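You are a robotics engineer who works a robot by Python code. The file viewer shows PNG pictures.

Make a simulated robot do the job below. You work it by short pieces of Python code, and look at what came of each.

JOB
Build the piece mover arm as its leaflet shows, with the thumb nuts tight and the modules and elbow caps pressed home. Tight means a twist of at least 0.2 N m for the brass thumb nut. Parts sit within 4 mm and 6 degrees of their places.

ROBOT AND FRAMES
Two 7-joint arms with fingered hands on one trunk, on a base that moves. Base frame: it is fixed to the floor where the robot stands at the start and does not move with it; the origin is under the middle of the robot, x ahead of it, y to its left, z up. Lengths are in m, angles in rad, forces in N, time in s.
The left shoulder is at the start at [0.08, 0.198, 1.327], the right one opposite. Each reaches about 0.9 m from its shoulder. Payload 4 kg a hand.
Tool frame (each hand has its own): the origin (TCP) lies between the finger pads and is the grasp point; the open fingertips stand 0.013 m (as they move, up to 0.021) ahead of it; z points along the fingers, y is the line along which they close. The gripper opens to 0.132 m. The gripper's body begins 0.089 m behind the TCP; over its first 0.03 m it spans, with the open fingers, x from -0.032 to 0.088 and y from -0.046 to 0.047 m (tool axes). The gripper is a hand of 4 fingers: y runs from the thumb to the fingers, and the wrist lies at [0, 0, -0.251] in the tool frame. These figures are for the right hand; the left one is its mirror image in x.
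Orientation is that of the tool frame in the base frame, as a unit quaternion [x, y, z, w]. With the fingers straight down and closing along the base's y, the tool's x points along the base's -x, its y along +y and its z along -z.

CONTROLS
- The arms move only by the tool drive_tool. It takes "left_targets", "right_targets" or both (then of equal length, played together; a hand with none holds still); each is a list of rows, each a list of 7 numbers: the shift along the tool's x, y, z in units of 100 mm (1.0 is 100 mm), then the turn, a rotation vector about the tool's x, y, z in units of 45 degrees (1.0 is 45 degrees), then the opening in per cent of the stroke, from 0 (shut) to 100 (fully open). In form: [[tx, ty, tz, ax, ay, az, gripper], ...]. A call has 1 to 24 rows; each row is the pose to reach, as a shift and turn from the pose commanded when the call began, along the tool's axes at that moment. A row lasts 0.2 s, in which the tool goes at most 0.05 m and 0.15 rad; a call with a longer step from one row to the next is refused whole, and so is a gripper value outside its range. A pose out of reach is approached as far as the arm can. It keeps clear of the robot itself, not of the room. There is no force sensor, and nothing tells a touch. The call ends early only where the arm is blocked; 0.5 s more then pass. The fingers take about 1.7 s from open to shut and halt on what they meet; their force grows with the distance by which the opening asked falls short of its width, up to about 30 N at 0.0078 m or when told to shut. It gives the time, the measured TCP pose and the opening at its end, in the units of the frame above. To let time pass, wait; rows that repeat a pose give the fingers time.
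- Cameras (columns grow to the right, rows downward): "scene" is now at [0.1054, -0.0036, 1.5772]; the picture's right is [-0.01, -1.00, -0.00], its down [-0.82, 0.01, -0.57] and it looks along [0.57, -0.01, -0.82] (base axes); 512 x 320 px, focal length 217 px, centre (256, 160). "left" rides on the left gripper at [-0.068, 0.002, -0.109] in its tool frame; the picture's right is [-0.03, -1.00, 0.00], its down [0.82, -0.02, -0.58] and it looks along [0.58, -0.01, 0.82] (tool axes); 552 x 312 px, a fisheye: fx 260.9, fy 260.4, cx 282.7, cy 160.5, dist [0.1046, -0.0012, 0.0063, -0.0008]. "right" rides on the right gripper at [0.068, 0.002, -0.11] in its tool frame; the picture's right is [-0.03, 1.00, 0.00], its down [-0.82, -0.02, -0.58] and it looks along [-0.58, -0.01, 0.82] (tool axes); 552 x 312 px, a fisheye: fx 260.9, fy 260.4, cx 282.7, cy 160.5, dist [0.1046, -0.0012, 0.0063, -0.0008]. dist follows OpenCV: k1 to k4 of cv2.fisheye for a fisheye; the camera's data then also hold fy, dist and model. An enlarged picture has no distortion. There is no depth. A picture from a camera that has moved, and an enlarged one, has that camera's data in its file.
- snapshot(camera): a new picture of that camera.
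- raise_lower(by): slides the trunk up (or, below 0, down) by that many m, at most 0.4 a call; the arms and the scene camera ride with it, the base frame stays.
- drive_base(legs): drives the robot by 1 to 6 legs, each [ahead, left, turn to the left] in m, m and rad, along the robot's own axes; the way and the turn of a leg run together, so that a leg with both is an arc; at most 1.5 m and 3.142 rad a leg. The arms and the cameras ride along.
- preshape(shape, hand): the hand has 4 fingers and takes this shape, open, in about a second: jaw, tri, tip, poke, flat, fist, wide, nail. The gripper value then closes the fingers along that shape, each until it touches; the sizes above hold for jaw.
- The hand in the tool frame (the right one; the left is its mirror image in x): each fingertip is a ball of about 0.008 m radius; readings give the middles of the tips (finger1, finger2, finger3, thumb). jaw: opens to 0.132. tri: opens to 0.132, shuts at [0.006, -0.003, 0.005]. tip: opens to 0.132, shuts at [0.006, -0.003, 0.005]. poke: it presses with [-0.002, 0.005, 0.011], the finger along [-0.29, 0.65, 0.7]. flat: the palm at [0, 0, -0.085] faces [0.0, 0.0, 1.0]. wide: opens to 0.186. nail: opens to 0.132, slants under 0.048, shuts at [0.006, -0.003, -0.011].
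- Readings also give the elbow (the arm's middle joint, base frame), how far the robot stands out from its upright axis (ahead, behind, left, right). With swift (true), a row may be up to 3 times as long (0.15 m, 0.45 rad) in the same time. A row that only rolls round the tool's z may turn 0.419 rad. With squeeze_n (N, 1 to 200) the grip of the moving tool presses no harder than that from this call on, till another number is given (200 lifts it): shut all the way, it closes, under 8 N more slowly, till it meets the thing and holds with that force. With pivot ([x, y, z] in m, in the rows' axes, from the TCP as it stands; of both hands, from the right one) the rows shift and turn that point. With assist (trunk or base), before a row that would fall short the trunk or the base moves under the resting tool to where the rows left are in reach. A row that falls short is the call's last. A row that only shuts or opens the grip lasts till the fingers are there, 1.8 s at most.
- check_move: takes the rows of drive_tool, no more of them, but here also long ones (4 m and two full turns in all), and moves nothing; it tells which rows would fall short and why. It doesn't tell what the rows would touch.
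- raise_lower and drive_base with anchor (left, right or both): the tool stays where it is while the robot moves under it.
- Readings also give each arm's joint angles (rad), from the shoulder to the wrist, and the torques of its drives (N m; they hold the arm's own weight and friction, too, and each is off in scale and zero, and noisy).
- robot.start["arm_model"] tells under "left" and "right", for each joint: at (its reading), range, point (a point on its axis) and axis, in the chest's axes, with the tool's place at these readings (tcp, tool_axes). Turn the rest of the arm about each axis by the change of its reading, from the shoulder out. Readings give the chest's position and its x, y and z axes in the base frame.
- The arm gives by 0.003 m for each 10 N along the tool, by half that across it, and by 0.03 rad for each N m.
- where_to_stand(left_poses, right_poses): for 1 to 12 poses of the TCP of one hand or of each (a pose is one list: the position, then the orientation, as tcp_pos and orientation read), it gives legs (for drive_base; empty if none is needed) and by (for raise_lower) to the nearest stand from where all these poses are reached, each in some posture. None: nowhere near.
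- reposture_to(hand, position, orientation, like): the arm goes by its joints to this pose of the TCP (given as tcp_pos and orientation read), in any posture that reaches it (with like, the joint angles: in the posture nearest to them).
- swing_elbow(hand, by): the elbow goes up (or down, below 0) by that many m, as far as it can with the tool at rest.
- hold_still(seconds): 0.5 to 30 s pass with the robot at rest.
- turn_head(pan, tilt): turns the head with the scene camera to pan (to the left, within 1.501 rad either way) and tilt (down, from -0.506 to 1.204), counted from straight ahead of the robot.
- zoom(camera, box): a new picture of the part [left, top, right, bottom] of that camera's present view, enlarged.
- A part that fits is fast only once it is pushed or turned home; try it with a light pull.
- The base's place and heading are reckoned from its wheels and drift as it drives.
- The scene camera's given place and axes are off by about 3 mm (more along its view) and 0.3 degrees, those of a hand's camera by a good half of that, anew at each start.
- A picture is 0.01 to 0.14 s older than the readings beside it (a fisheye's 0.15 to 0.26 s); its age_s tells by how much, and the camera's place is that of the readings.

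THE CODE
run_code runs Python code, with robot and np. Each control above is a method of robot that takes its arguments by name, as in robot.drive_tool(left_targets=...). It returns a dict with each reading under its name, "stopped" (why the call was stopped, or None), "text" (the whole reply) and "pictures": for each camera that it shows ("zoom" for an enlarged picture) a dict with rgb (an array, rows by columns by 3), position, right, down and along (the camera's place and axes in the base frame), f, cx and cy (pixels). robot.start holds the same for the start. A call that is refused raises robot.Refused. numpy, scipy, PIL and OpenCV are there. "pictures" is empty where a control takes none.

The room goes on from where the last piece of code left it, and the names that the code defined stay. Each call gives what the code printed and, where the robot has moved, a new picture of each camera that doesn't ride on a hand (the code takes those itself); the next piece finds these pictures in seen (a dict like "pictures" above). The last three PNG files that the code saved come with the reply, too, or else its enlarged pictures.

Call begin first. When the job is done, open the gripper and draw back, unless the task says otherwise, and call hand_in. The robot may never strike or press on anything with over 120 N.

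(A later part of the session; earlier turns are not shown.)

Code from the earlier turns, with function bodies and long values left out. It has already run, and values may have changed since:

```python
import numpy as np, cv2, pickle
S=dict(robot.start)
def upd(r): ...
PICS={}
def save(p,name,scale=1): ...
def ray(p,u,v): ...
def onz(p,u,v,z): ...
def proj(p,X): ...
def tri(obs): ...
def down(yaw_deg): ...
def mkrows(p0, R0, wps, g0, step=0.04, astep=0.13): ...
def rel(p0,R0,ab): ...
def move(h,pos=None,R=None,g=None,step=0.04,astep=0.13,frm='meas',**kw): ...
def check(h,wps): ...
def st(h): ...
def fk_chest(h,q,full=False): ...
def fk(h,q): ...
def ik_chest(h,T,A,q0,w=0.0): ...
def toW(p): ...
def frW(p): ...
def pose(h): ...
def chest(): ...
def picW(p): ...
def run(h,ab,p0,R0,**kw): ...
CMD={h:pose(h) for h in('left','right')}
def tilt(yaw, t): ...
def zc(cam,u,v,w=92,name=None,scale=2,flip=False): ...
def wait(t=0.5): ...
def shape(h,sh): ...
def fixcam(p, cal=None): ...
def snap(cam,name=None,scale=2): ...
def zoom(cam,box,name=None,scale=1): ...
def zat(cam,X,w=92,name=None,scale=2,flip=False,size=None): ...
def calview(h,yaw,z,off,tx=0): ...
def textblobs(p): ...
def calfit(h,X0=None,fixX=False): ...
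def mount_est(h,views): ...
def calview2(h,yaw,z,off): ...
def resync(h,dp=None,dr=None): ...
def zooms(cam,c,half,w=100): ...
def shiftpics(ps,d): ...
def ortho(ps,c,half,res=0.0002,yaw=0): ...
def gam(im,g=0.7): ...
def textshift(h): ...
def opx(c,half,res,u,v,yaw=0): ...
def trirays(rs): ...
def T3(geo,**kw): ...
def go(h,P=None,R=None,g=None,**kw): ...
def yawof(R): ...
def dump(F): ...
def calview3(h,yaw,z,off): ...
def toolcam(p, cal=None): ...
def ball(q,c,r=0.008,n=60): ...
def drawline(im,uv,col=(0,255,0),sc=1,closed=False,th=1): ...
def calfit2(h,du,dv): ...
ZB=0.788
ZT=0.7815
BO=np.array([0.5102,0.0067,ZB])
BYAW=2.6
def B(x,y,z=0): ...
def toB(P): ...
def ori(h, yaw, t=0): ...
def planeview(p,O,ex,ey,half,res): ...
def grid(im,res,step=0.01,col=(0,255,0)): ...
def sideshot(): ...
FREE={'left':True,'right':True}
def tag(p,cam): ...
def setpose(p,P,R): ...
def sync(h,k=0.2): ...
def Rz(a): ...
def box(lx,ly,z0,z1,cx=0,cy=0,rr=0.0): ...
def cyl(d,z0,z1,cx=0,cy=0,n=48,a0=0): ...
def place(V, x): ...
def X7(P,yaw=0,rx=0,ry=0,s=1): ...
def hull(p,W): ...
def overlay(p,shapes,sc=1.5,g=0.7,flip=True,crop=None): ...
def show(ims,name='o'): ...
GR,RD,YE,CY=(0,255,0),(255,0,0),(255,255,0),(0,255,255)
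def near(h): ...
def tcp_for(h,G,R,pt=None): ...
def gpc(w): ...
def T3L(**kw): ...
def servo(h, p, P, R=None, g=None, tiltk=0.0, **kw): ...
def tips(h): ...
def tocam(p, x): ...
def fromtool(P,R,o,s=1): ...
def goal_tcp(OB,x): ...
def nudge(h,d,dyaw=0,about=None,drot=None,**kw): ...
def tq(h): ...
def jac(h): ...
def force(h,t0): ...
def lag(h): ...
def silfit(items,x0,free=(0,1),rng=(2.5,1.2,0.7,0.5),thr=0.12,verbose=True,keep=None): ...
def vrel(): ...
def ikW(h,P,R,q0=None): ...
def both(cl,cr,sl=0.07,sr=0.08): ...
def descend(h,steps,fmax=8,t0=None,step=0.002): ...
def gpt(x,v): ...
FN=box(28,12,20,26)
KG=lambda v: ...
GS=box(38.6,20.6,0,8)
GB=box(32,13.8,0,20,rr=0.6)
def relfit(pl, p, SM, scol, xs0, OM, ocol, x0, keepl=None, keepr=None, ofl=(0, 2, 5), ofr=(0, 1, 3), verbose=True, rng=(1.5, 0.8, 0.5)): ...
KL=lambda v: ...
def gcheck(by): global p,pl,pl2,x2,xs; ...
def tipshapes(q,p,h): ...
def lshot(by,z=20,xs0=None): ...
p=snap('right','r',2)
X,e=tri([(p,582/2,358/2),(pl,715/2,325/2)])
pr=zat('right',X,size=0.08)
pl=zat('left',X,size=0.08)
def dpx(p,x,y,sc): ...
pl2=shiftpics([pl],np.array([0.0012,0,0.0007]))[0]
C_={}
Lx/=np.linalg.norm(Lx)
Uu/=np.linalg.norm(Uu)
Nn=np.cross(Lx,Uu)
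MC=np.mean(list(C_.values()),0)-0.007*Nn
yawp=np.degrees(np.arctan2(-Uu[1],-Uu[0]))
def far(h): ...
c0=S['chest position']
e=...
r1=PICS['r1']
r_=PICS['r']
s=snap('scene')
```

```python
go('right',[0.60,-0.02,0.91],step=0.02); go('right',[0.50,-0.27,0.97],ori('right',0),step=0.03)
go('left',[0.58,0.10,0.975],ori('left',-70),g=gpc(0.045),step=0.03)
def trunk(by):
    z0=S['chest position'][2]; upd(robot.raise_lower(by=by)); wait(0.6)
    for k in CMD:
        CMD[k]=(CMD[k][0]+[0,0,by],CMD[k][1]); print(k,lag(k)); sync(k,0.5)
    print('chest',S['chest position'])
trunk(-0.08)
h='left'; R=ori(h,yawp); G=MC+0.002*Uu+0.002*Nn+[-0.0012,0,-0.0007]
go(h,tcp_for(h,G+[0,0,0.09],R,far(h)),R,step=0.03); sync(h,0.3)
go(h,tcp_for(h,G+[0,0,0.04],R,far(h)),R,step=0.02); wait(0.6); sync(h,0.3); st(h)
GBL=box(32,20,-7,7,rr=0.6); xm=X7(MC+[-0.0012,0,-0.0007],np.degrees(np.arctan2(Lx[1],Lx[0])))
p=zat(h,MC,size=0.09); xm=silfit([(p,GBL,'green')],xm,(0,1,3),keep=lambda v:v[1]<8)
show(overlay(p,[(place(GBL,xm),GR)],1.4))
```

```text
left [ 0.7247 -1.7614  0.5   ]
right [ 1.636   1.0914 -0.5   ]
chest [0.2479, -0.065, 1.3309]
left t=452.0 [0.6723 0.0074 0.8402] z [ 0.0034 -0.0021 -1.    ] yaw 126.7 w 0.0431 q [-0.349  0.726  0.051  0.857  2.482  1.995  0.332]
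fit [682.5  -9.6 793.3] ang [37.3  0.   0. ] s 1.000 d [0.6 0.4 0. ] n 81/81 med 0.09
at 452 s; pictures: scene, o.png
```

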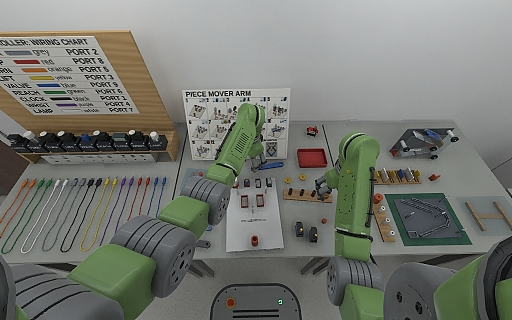

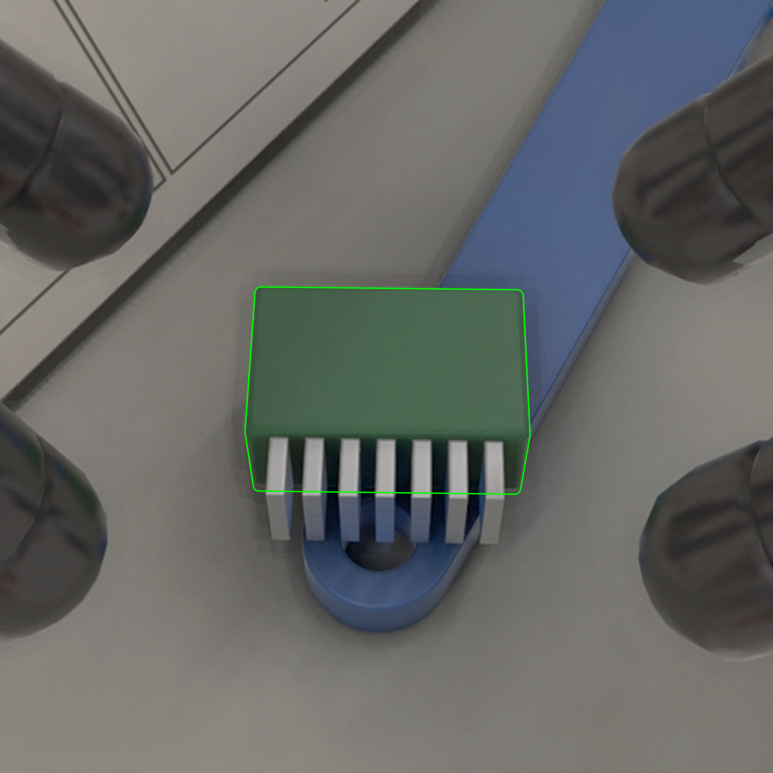

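```python
R=ori(h,xm[3]-90); G=gpt(xm,[0,2,1.5])
go(h,g=gpc(0.039)); t0=tq(h)
servo(h,p,tcp_for(h,G+[0,0,0.012],R,far(h)),R,step=0.008); wait(0.6)
p=zat(h,MC,size=0.09); xm=silfit([(p,GBL,'green')],xm,(0,1,3),keep=lambda v:v[1]<8); G=gpt(xm,[0,2,1.5])
servo(h,p,tcp_for(h,G,R,far(h)),R,step=0.004); wait(0.6); print(force(h,t0),lag(h),tips(h))
p=zat(h,MC,size=0.09); xm=silfit([(p,GBL,'green')],xm,(0,1,3),keep=lambda v:v[1]<8); G=gpt(xm,[0,2,1.5]); e=tcp_for(h,G,R,far(h))-p['P']; print('err',e*1000)
show(overlay(p,[(place(GBL,xm),GR)],1.4))
```

```text
fit [682.7  -9.5 793.3] ang [37.2  0.   0. ] s 1.000 d [0.3 0.1 0. ] n 66/80 med 0.05
[-0.1981 -0.0015  0.1511] [1.5126 0.6196 1.4015] [[-17.8, 27.2, 4.7], [18.8, 26.9, 5.2], [17.9, -27.1, 4.9], [-18.2, -27.0, 5.3]]
fit [681.8  -9.2 793.3] ang [37.  0.  0.] s 1.000 d [-0.9  0.3  0. ] n 59/79 med 0.03
err [-0.5668  0.1652 -0.1343]
at 456 s; pictures: scene, o.png
```

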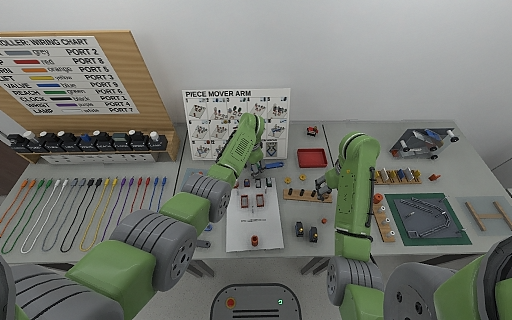

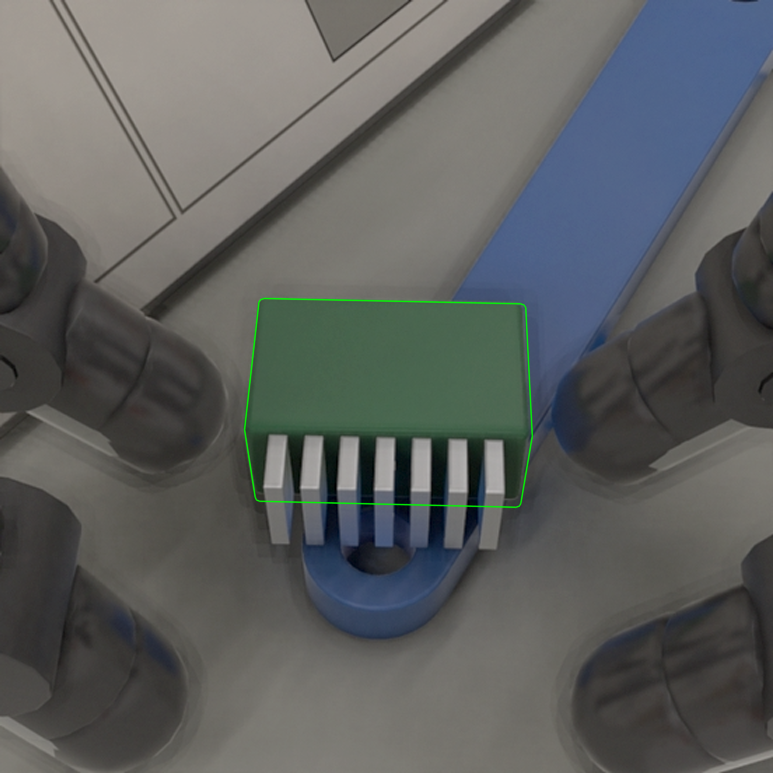

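```python
go(h,g=gpc(0.020),squeeze_n=15); wait(0.8); print(tips(h),S[h+'_grip_width'])
KB=lambda v:v[1]<8
p=zat(h,MC,size=0.08); x1=silfit([(p,GBL,'green')],xm,(0,1,3),keep=KB); OB=tocam(p,x1); print(OB[0]*1000); im1=overlay(p,[(place(GBL,x1),GR)],1.2)
nudge(h,[-0.003,0,0.04],step=0.008); wait(1.5); print(tips(h))
x0=fromtool(*CMD[h],OB); p=zat(h,x0[:3],size=0.08); x2=fromtool(p['P'],p['R'],OB)
show([im1,overlay(p,[(place(GBL,x2),GR)],1.2)])
```

```text
[[-17.8, 18.2, 5.2], [18.7, 23.0, 6.2], [17.2, -21.2, 6.6], [-17.9, -18.3, 5.4]] 0.0199
fit [681.5  -9.2 793.3] ang [37.5  0.   0. ] s 1.000 d [-0.3  0.   0. ] n 72/78 med 0.05
[19.6823  0.2459  7.5905]
[[-17.8, 18.2, 5.2], [18.2, 20.8, 5.5], [17.7, -21.3, 6.2], [-17.9, -18.3, 5.4]]
at 463 s; pictures: scene, o.png
```

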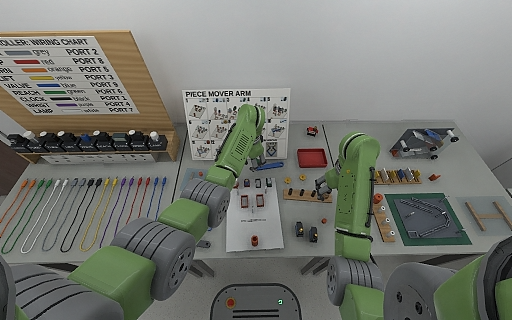

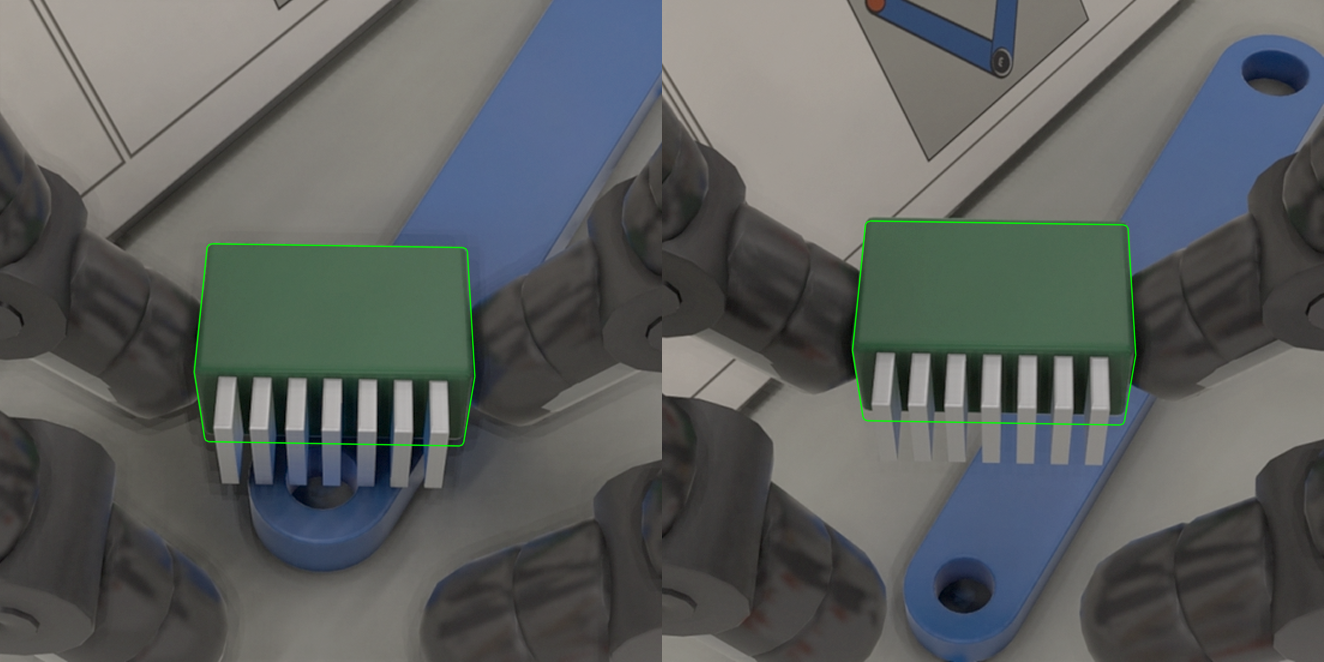

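```python
x2=silfit([(p,GBL,'green')],x2,(0,1,3,4,5),keep=lambda v:not(v[1]>8 and v[2]>-5 and abs(v[0])<15),rng=(1.2,0.6,0.4)); OB=tocam(p,x2)
go(h,[0.65,0.01,0.905],step=0.02)
go(h,[0.48,0.1,0.92],ori(h,-120),step=0.03); go(h,[0.44,0.08,0.92],ori(h,-180),step=0.03); sync(h,0.3); st(h); print(tips(h))
print(check(h,[([0.44,0.08,0.92],ori(h,-180,-40)),([0.44,0.08,0.92],ori(h,-180,-76)),([0.44,0.08,0.83],ori(h,-180,-76))]))
```

```text
fit [679.7 -10.4 833.4] ang [37.3 10.5  8.1] s 1.000 d [ 0.9 -1.   0. ] n 100/143 med 0.04
left t=469.1 [0.4384 0.0802 0.9212] z [-0.0016  0.0042 -1.    ] yaw -0.2 w 0.0205 q [-0.389 -0.682  1.307  1.292  2.171  2.475 -2.15 ]
[[-17.8, 18.2, 5.2], [18.2, 20.8, 5.5], [17.7, -21.3, 6.2], [-17.9, -18.3, 5.4]]
every row is in reach
left fingertips at the last pose, as now bent (base frame): [[0.61, 0.103, 0.846], [0.602, 0.104, 0.811], [0.61, 0.063, 0.811], [0.617, 0.068, 0.846]]
at 469 s; pictures: scene
```

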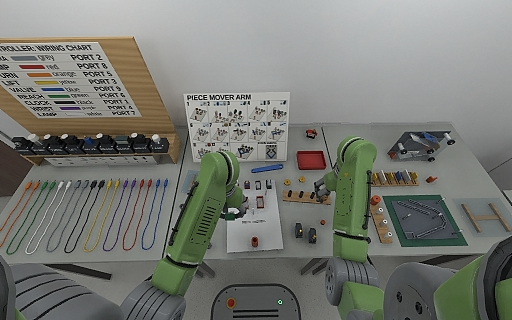

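```python
wait()
x0=fromtool(*CMD[h],OB); p=zat(h,x0[:3],size=0.06); x2=fromtool(p['P'],p['R'],OB); print(x2)
FL=box(28,6,-6,6,cy=13); FF=box(28,0.01,-6,6,cy=16); TF=box(32,20,6.99,7)
OB0=tocam(p,x2); xz=x2.copy(); xz[4:6]=0; xz=silfit([(p,GBL,'green')],xz,(0,1),keep=lambda v:v[1]<8)
show([overlay(p,[(place(GBL,x2),GR),(place(FF,x2),YE),(place(TF,x2),CY)],1.3),overlay(p,[(place(GBL,xz),GR),(place(FF,xz),YE),(place(TF,xz),CY)],1.3)])
```

```text
[  0.4182   0.0795   0.9132 -89.8154   0.4743 -13.2888   1.    ]
fit [418.6  79.2 913.2] ang [-89.8   0.    0. ] s 1.000 d [ 0.4 -0.3  0. ] n 76/79 med 0.04
at 470 s; pictures: scene, o.png
```

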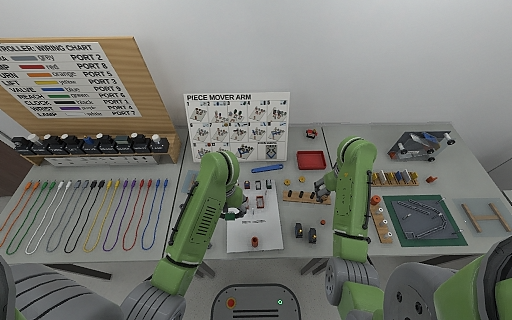

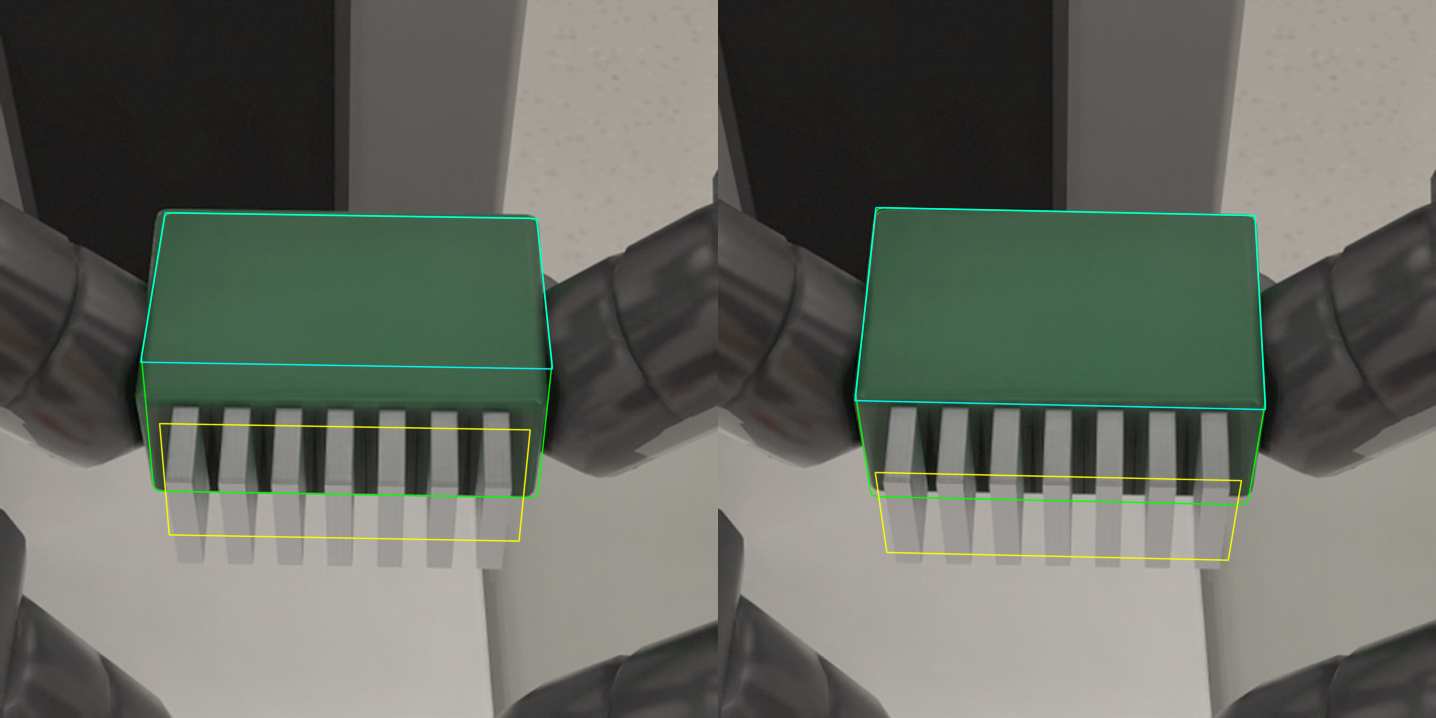

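```python
OB=tocam(p,xz); print(OB[0]*1000)
go(h,[0.44,0.078,0.915],ori(h,-180,-40),astep=0.1); go(h,[0.44,0.078,0.905],ori(h,-180,-78),astep=0.1); wait(); sync(h,0.4); st(h)
def lowest(h,OB,V,P=None,R=None):
    P,R=(pose(h) if P is None else (P,R)); return (P+R.apply(OB[0]+OB[1].apply(V)))[:,2].min()
print((lowest(h,OB,GBL)-ZB)*1000)
nudge(h,[0,0,-(lowest(h,OB,GBL)-ZB-0.025)],step=0.012); wait(); sync(h,0.3); st(h); print((lowest(h,OB,GBL)-ZB)*1000,tips(h))
go('right',[0.44,-0.12,0.89],ori('right',90,15),g=100,step=0.02); wait(0.6)
snap('right','r'); snap('left','l')
```

```text
[20.5831 -0.154   7.5911]
left t=473.8 [0.4401 0.077  0.9058] z [ 0.9778  0.0004 -0.2093] yaw 0.1 w 0.0206 q [-1.162 -0.784  0.351  1.778  1.325  1.335 -0.222]
84.78681185203973
left t=475.7 [0.4403 0.0781 0.8467] z [ 0.9778  0.0004 -0.2093] yaw 0.1 w 0.0206 q [-1.162 -0.665  0.262  1.59   1.255  1.316 -0.038]
25.686811852039693 [[-17.8, 18.2, 5.2], [17.9, 20.2, 5.0], [17.7, -21.3, 6.2], [-17.9, -18.3, 5.4]]
at 479 s; pictures: scene, r.png, l.png
```

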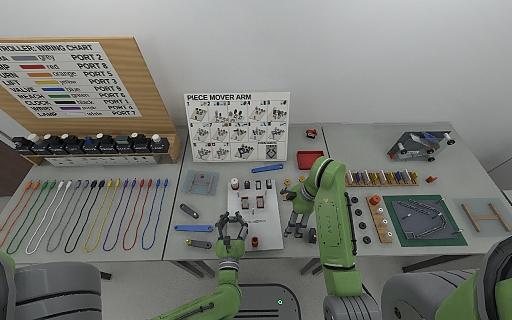

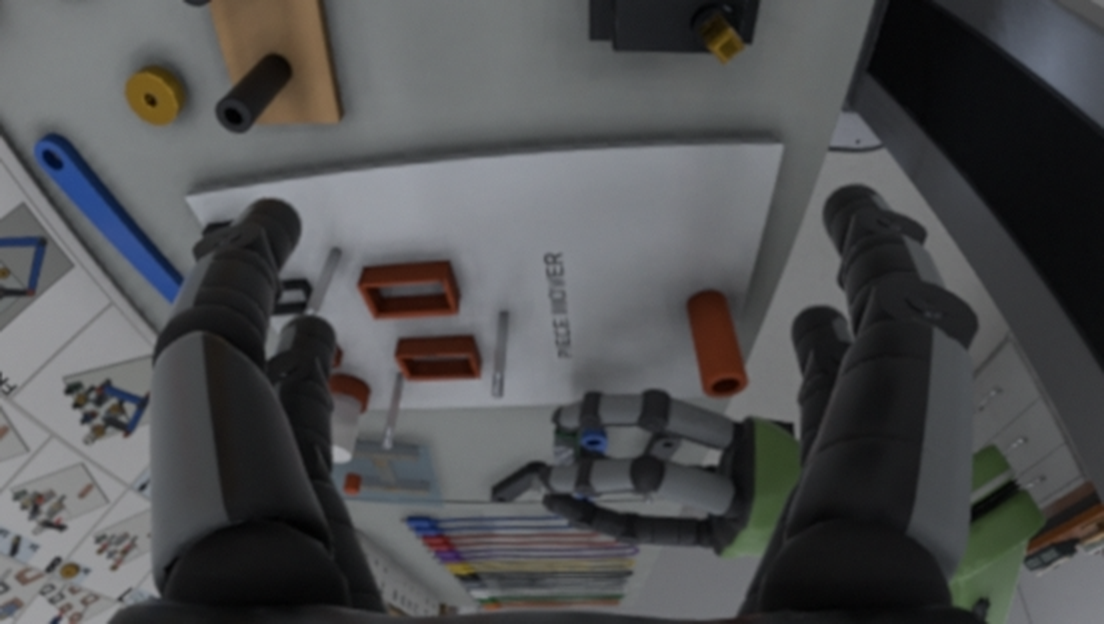

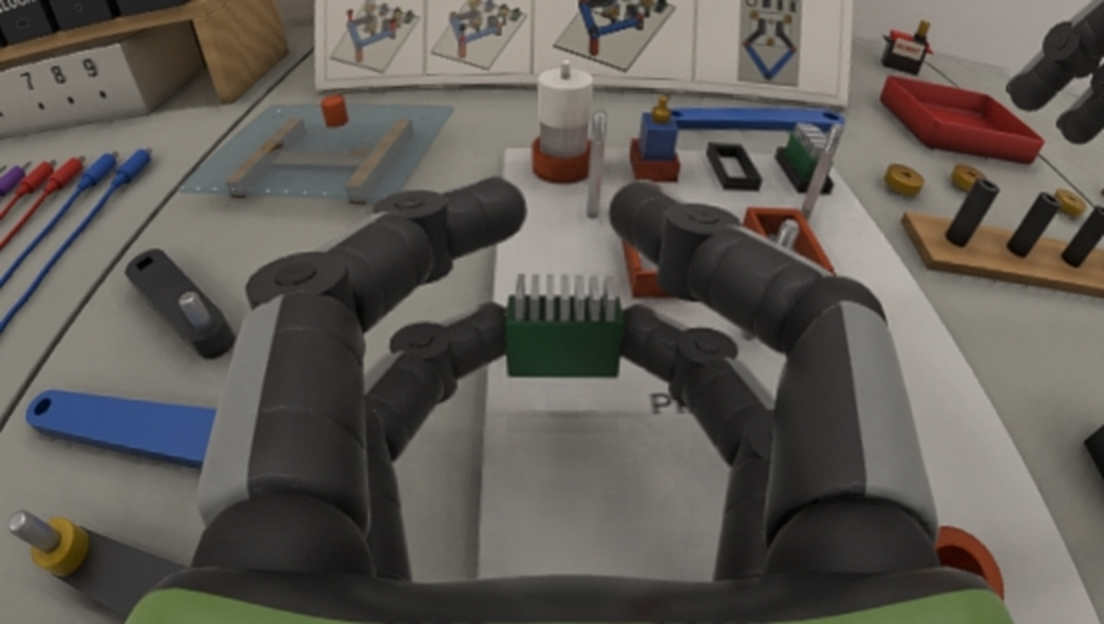

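```python
t0=tq(h); FREE[h]=False
nudge(h,[0,-0.002,-0.012],step=0.004); wait(); t0=tq(h)
descend(h,[-0.005,-0.004,-0.002,-0.002,-0.002,-0.002],fmax=2.0,t0=t0); print((lowest(h,OB,GBL)-ZB)*1000)
pr=zat('right',[0.43,0.075,ZB+0.015],size=0.1); p=zat(h,[0.445,0.076,ZB+0.01],size=0.08)
show([overlay(pr,[],1.2),overlay(p,[],1.2,flip=False)])
```

```text
z 40.4 lag [-0.4 -0.9 -0.5] F [-0.3 -0.2 -0.1]
z 36.4 lag [-0.4  0.2 -0.5] F [ 0.2  0.1 -0.1]
z 35.5 lag [-0.2 -0.5  0.6] F [-0.6 -0.2  0.1]
z 33.4 lag [-0.3 -0.2  0.5] F [-0.4  1.3 -1.9]
z 33.3 lag [-1.2 -1.9  2.4] F [ 0.8 -0.6 -6.9]
0.2622405577829001
at 487 s; pictures: scene, o.png
```

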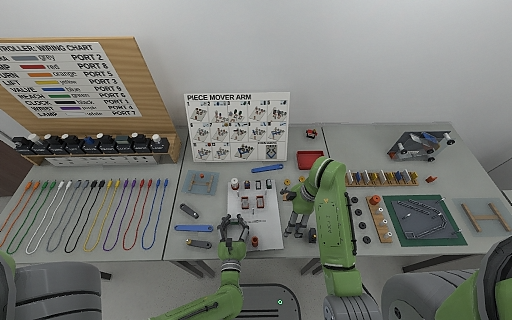

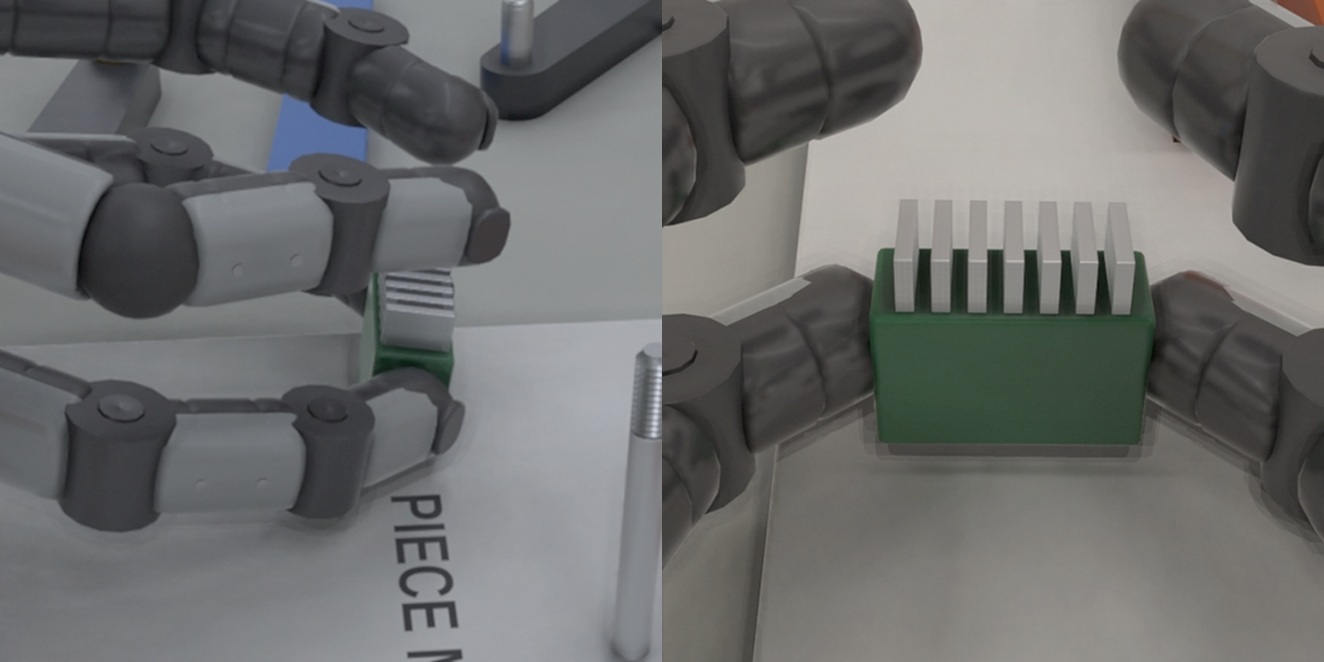

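```python
nudge(h,[0,0,0.002]); go(h,g=gpc(0.044)); wait(1.0); print(tips(h))
p=zat(h,[0.445,0.076,ZB+0.01],size=0.08); im1=overlay(p,[],1.1,flip=False)
nudge(h,[0,0,0.012],step=0.004); wait(); p=zat(h,[0.445,0.076,ZB+0.01],size=0.08)
show([im1,overlay(p,[],1.1,flip=False)])
```

```text
[[-18.3, 29.3, 5.2], [18.4, 24.3, 5.1], [17.5, -24.0, 4.3], [-17.8, -30.0, 4.6]]
at 492 s; pictures: scene, o.png
```

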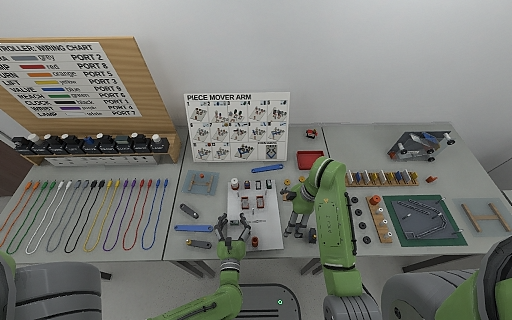

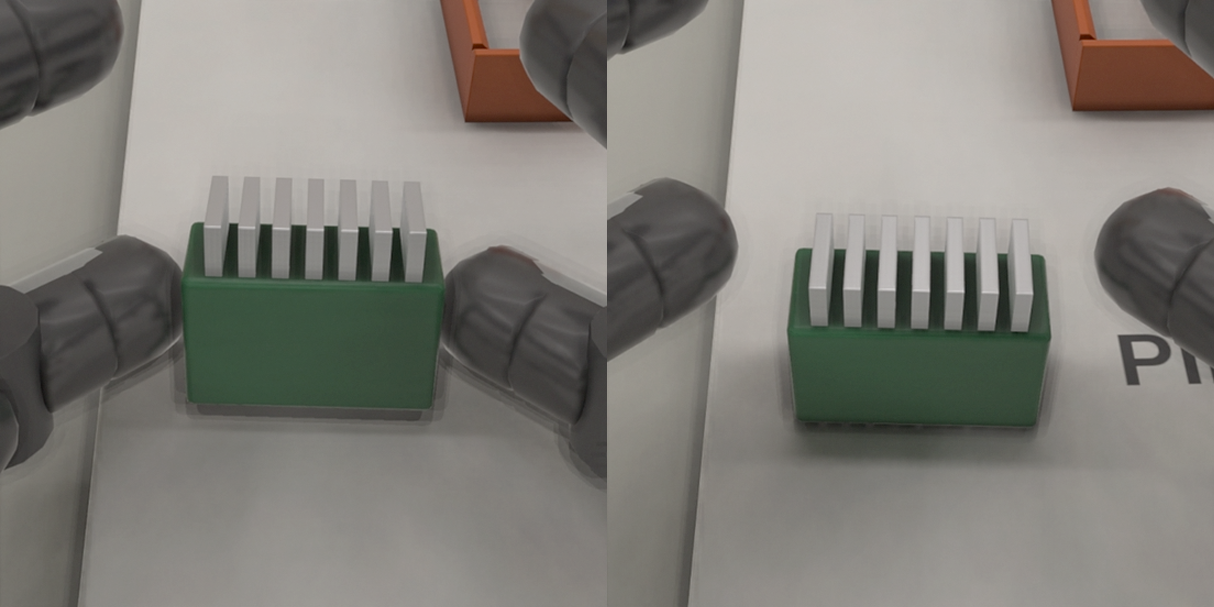

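```python
def release(h,w,tmax=6):
    go(h,g=gpc(w))
    for i in range(int(tmax/0.5)):
        wait(0.5); y=np.abs(np.array(S[h+'_fingertips'])[:,1])
        if y.min()>w/2+0.008-0.0012: break
    print('released after',i,tips(h)); return y.min()
h='left'; nudge(h,[0,0,0.06],step=0.012); FREE[h]=True
go(h,[0.44,0.09,0.92],ori(h,-180,-40),astep=0.12); go(h,[0.44,0.14,0.93],ori(h,-180,0),astep=0.12); go(h,[0.50,0.26,0.93],ori(h,-90,0),g=100); sync(h,0.4); st(h)
go('right',[0.44,-0.12,0.93],ori('right',90,0))
trunk(0.06)
h='right'; xg=X7([0.4405,0.076,ZB],90)
R=ori(h,90); go(h,tcp_for(h,xg[:3]+[0,0,0.13],R),R,g=gpc(0.03),step=0.03); sync(h,0.3)
go(h,tcp_for(h,xg[:3]+[0,0,0.05],R),R,step=0.02); wait(0.6); sync(h,0.3); st(h)
p=zat(h,xg[:3]+[0,0,0.012],size=0.07)
xg=silfit([(p,GB,'green')],xg,(0,1,3),keep=KG,rng=(4,2,1,0.5))
show(overlay(p,[(place(GB,xg),GR),(place(FN,xg),YE)],1.2))
```

```text
left t=499.3 [0.5009 0.2598 0.9314] z [ 0.0041 -0.0018 -1.    ] yaw 90.4 w 0.1318 q [ 0.168 -0.407  1.105  1.292  2.059  2.628 -1.248]
left [-0.1255  0.5495 -0.86  ]
right [-1.2969  2.4729  1.4   ]
chest [0.2472, -0.0629, 1.4052]
right t=506.3 [0.4432 0.0965 0.843 ] z [ 0. -0. -1.] yaw 90.0 w 0.0309 q [-0.768  0.021  0.445  1.187  2.463  2.028  0.093]
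fit [437.7  79.6 788. ] ang [89.5  0.   0. ] s 1.000 d [-2.8  3.6  0. ] n 96/107 med 0.02
at 506 s; pictures: scene, o.png
```

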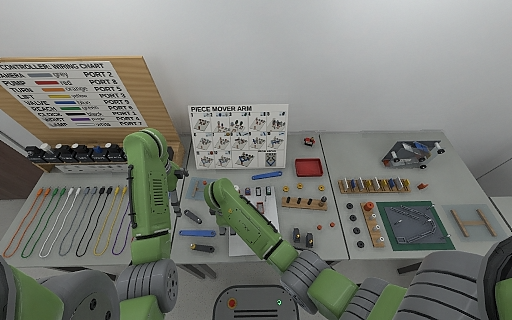

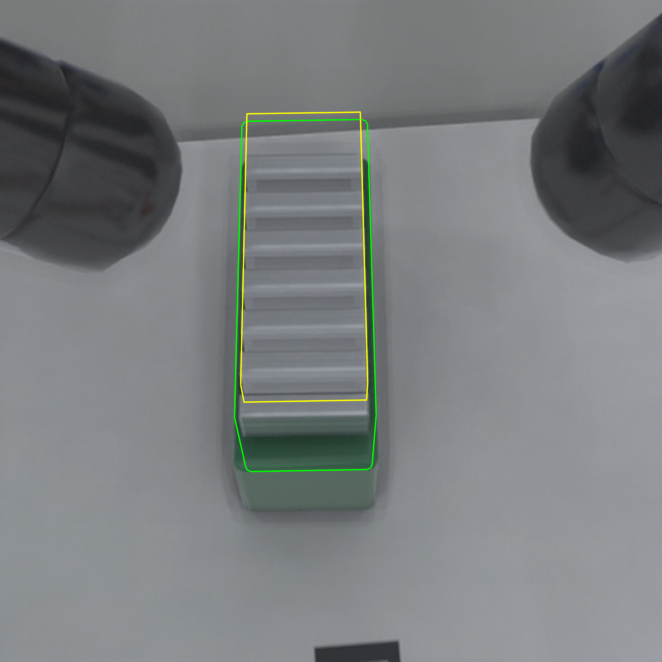

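```python
xg[1]-=0.0043; xg=silfit([(p,GB,'green')],xg,(0,1,3),keep=KG,rng=(0.8,0.5),thr=0.08)
R=ori(h,xg[3]); G=gpt(xg,[0,0,16.8])
servo(h,p,tcp_for(h,G+[0,0,0.012],R),R,g=gpc(0.022),step=0.008); wait(0.6)
p=zat(h,xg[:3]+[0,0,0.012],size=0.07); xg=silfit([(p,GB,'green')],xg,(0,1,3),keep=KG,rng=(1.5,0.8,0.5),thr=0.08); G=gpt(xg,[0,0,16.8])
servo(h,p,tcp_for(h,G,R),R,step=0.005); wait(0.6)
p=zat(h,xg[:3]+[0,0,0.012],size=0.07); xg=silfit([(p,GB,'green')],xg,(0,1,3),keep=KG,rng=(1.5,0.8,0.5),thr=0.08); e=tcp_for(h,gpt(xg,[0,0,16.8]),R)-p['P']; print('err',e*1000)
show(overlay(p,[(place(GB,xg),GR),(place(FN,xg),YE)],1.2))
```

```text
fit [437.7  75.5 788. ] ang [89.5  0.   0. ] s 1.000 d [-0.   0.2  0. ] n 107/108 med 0.02
fit [437.6  75.  788. ] ang [89.3  0.   0. ] s 1.000 d [-0.  -0.5  0. ] n 108/108 med 0.04
fit [437.6  75.3 788. ] ang [89.3  0.   0. ] s 1.000 d [-0.   0.3  0. ] n 106/106 med 0.04
err [0.1976 0.9746 0.6159]
at 510 s; pictures: scene, o.png
```

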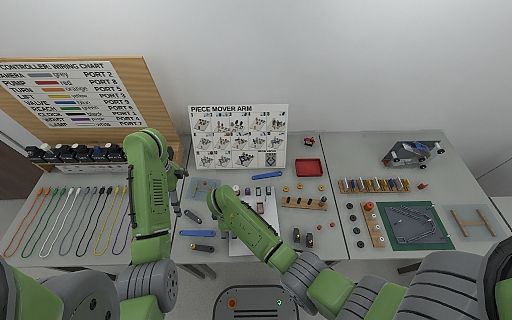

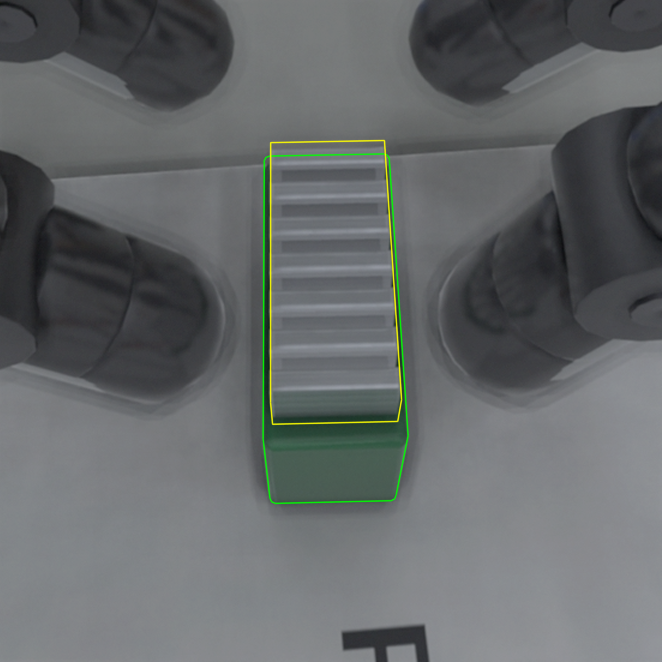

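```python
nudge(h,[0,0.0008,0]); go(h,g=gpc(0.004),squeeze_n=15); wait(1.0); print(tips(h))
p=zat(h,xg[:3]+[0,0,0.012],size=0.06); x1=silfit([(p,GB,'green')],xg,(0,1,3),keep=KG,rng=(1.2,0.8,0.5),thr=0.08); OB=tocam(p,x1); print(OB[0]*1000)
nudge(h,[0,0,0.03],step=0.008); wait(0.6)
x0=fromtool(*CMD[h],OB); p=zat(h,x0[:3]+[0,0,0.012],size=0.06); x2=fromtool(p['P'],p['R'],OB)
x2=silfit([(p,GB,'green')],x2,(0,1,3),keep=KG,rng=(0.8,0.5),thr=0.08); show(overlay(p,[(place(GB,x2),GR),(place(FN,x2),YE)],1.0),'o2')
assert np.linalg.norm(tocam(p,x2)[0]-OB[0])<0.002
OB=tocam(p,x2)
nudge(h,[0,0,0.065],step=0.02)
P,R=goal_tcp(OB,X7(B(88,-28,28),BYAW))
go(h,[P[0],P[1],0.905],R,step=0.03); wait(); sync(h,0.4)
go(h,P,R,step=0.015); wait(0.6); sync(h,0.3); st(h)
go('left',[0.585,0.13,0.90],ori('left',-90+BYAW,15),step=0.02); wait(0.6); sync('left'); st('left')
pl,p=both(B(88,-28,20),B(88,-28,18),0.075,0.075)
KS=lambda v:v[2]>4
xs=silfit([(p,GS,'dark2')],X7(B(88,-28),BYAW),(0,1),keep=KS); xsl=silfit([(pl,GS,'dark2')],xs+[-0.0015,0,0,0,0,0,0],(0,2)); pl2=shiftpics([pl],xs[:3]-xsl[:3])[0]
x2=fromtool(p['P'],p['R'],OB); print((x2-xs)*[1000,1000,1000,1,1,1,1],tips(h))
show([overlay(pl2,[(place(GS,xs),CY),(place(GB,x2),GR),(place(FN,x2),YE)],1.3),overlay(p,[(place(GS,xs),CY),(place(GB,x2),GR),(place(FN,x2),YE)],1.3)])
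```

```text
[[18.2, 12.0, 3.8], [-17.6, 5.4, 2.0], [-18.0, -5.9, 2.1], [18.7, -11.8, 4.8]]
fit [437.5  76.  788. ] ang [89.5  0.   0. ] s 1.000 d [-0.1  0.6  0. ] n 87/106 med 0.09
[17.8662 -0.0024 22.1098]
fit [437.7  76.1 818.6] ang [89.4 -0.   0.1] s 1.000 d [-0.  0.  0.] n 84/106 med 0.08
right t=520.8 [ 0.6168 -0.0145  0.8378] z [ 0.0017 -0.0041 -1.    ] yaw 2.6 w 0.0095 q [-0.363  0.483  0.133  0.902  2.56   1.834  1.311]
left t=523.6 [0.583  0.1296 0.8997] z [ 0.0054 -0.2591 -0.9658] yaw 92.3 w 0.1318 q [-0.014  0.035  0.578  1.14   2.655  2.155 -0.649]
fit [601.4 -18.7 788. ] ang [2.6 0.  0. ] s 1.000 d [ 2.1 -1.4  0. ] n 52/130 med 0.01
fit [598.4 -18.7 787.1] ang [2.6 0.  0. ] s 1.000 d [-1.6  0.  -0.9] n 68/144 med 0.04
[-2.2092  2.794  27.7701 -0.0248 -0.0694 -0.2231  0.    ] [[18.2, 12.0, 3.8], [-17.6, 5.4, 2.0], [-18.0, -5.9, 2.1], [18.7, -11.8, 4.8]]
at 524 s; pictures: scene, o2.png, o.png
```

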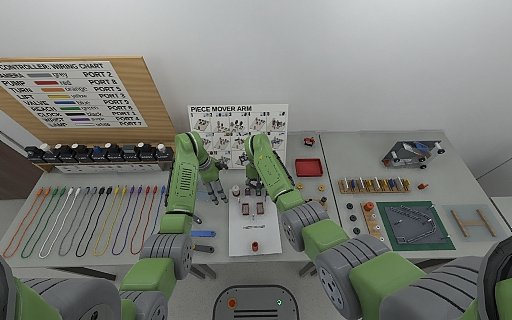

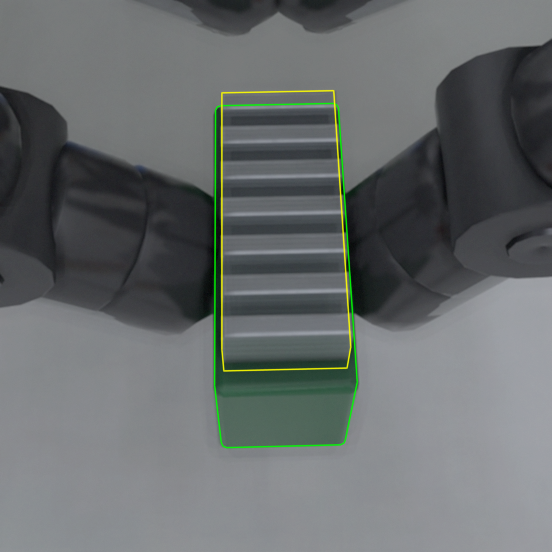

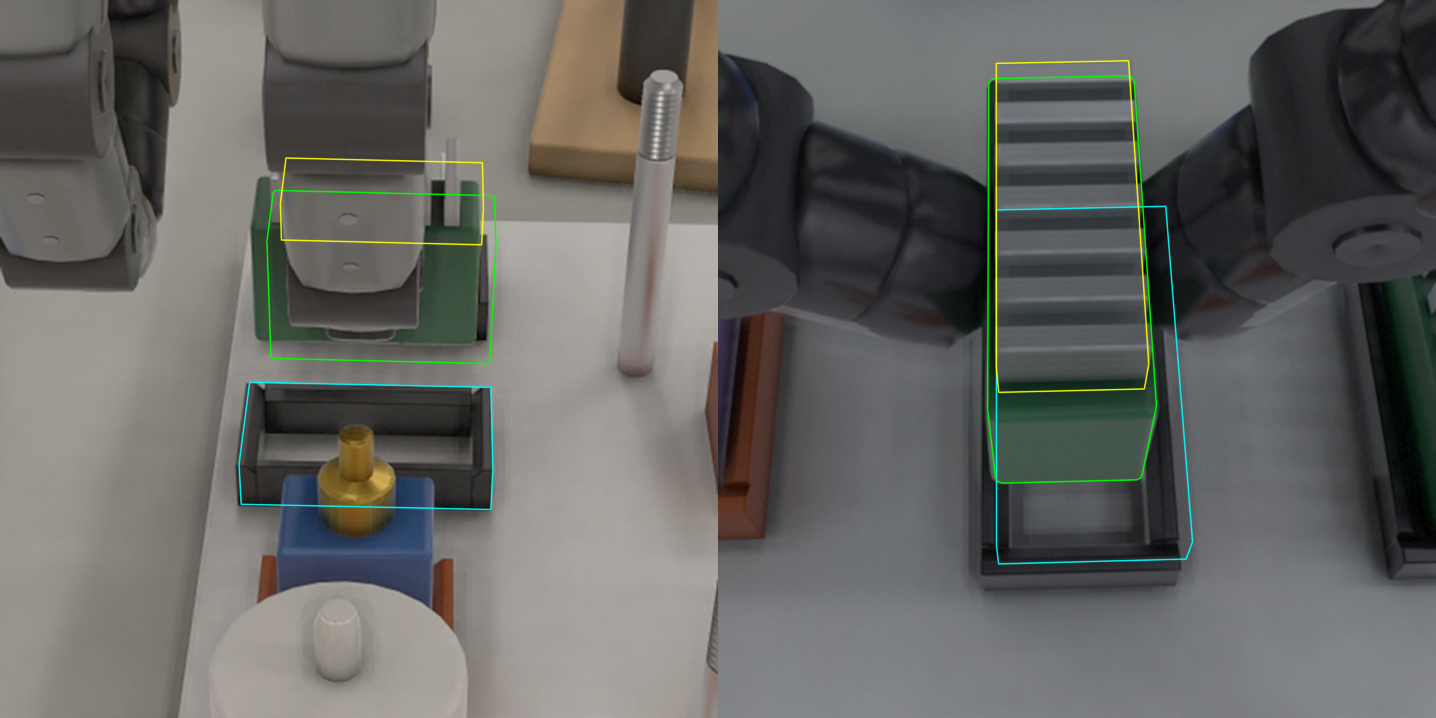

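```python
REF={'valve':(88,18,box(27,23,0,12)),'ring':(88,68,cyl(32.5,0,14.5)),'sL':(10,30,box(47,27,0,14)),'sR':(10,-30,box(47,27,0,14))}
def boardfix(cam,refs,free=(0,1),verbose=False,size=0.06):
    items=[]
    for k in refs:
        bx,by,V=REF[k]; q=zat(cam,B(bx,by,7),size=size); items.append((q,V+[bx/1000,by/1000,0],'orange'))
    x=silfit(items,X7(BO,BYAW),free,rng=(3,1.5,0.7,0.5),verbose=verbose)
    return BO-x[:3]
def shiftp(p,d):
    q=dict(p); q['position']=p['position']+d; q['P']=p['P']+d; return q
def gview():
    global pl2,p,x2
    dl=boardfix('left',['valve'],(0,2),True); dr=boardfix('right',['valve'],(0,1),True)
    pl,p=both(B(88,-28,16),B(88,-28,16),0.065,0.065); pl2=shiftp(pl,dl); p=shiftp(p,dr)
    x2=fromtool(p['P'],p['R'],OB); print((x2-xs)*[1000,1000,1000,1,1,1,1])
    show([overlay(pl2,[(place(GS,xs),CY),(place(GB,x2),GR),(place(FN,x2),YE)],1.3),overlay(p,[(place(GS,xs),CY),(place(GB,x2),GR),(place(FN,x2),YE)],1.3)])
xs=X7(B(88,-28),BYAW); gview()
nudge(h,xs[:3]+[0,0,0.010]-x2[:3],xs[3]-x2[3],about=x2[:3],step=0.006); wait(0.6); gview()
```

```text
fit [509.4   6.7 787.8] ang [2.6 0.  0. ] s 1.000 d [-0.8  0.  -0.2] n 25/130 med 0.06
fit [509.7   6.9 788. ] ang [2.6 0.  0. ] s 1.000 d [-0.5  0.2  0. ] n 80/151 med 0.02
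[ 0.4025  1.2139 27.7701 -0.0248 -0.0694 -0.2231  0.    ]
fit [509.4   6.7 788. ] ang [2.6 0.  0. ] s 1.000 d [-0.8  0.  -0. ] n 25/129 med 0.05
fit [509.8   7.3 788. ] ang [2.6 0.  0. ] s 1.000 d [-0.4  0.6  0. ] n 69/151 med 0.03
[ 0.0018 -0.7572  9.9863 -0.0556 -0.1207 -0.197   0.    ]
at 525 s; pictures: scene, o.png
```

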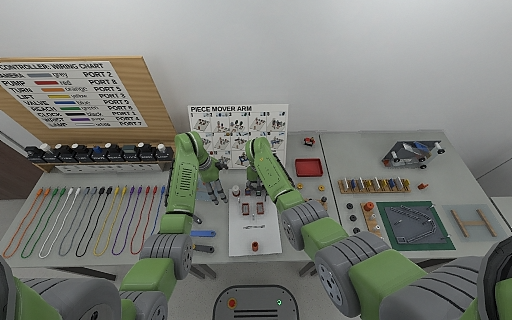

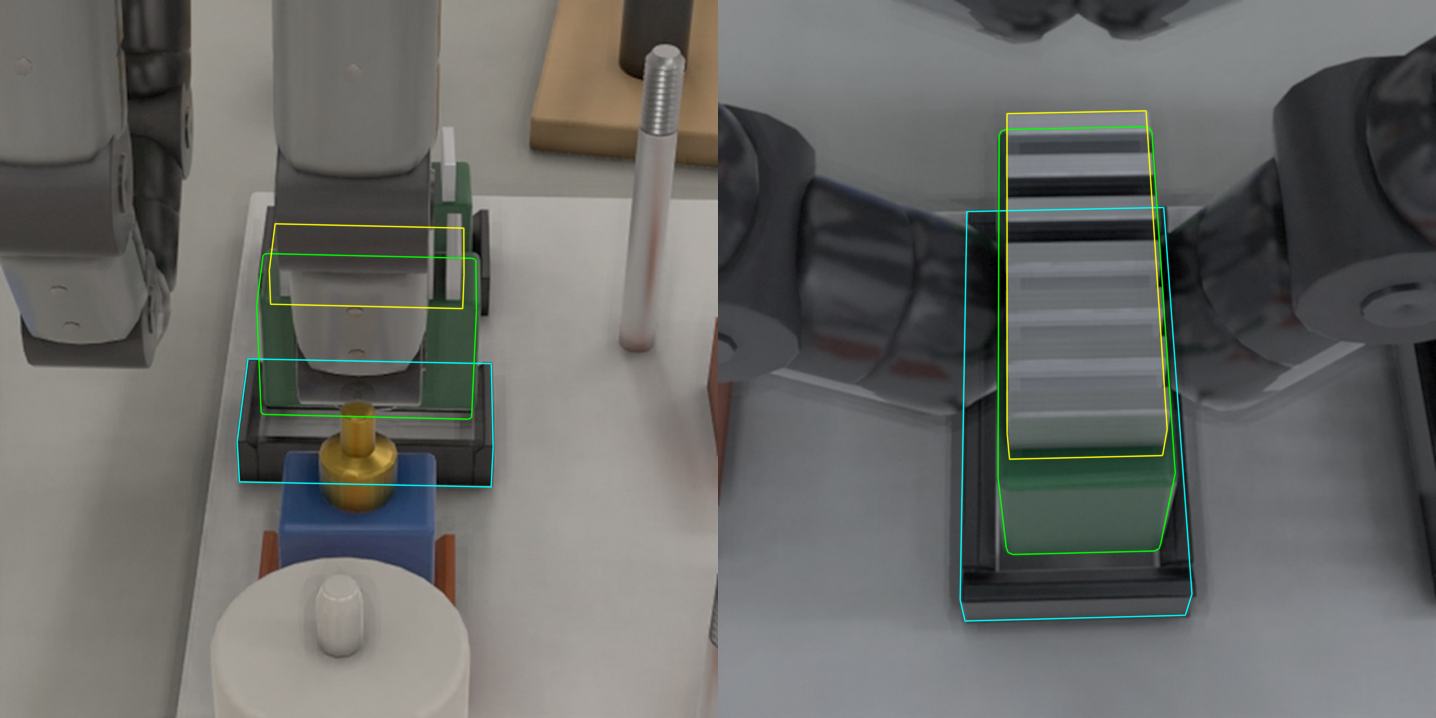

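```python
t0=tq(h); FREE[h]=False
nudge(h,[0,0.0006,-0.002],step=0.002); wait()
descend(h,[-0.003,-0.002,-0.002,-0.002],fmax=5.5,t0=t0); gview(); print(tips(h))
```

```text
z 25.9 lag [-0.2 -0.4 -1.3] F [-0.1  1.3 -1.2]
z 26.0 lag [0.2 0.4 0.8] F [ 0.1  2.7 -3.6]
z 25.1 lag [1.2 0.7 1.9] F [ 0.5  3.3 -5. ]
z 23.2 lag [ 0.2 -0.4  2. ] F [ 0.3  1.9 -6.1]
fit [509.5   6.7 787.9] ang [2.6 0.  0. ] s 1.000 d [-0.7  0.  -0.1] n 24/129 med 0.04
fit [510.1   7.  788. ] ang [2.6 0.  0. ] s 1.000 d [-0.1  0.3  0. ] n 72/152 med 0.04
[ 0.3416 -0.2192  1.8543  0.0226  0.0326  0.0985  0.    ]
[[18.2, 12.0, 3.8], [-17.6, 5.4, 2.0], [-18.0, -5.9, 2.1], [17.7, -11.7, 3.7]]
at 531 s; pictures: scene, o.png
```

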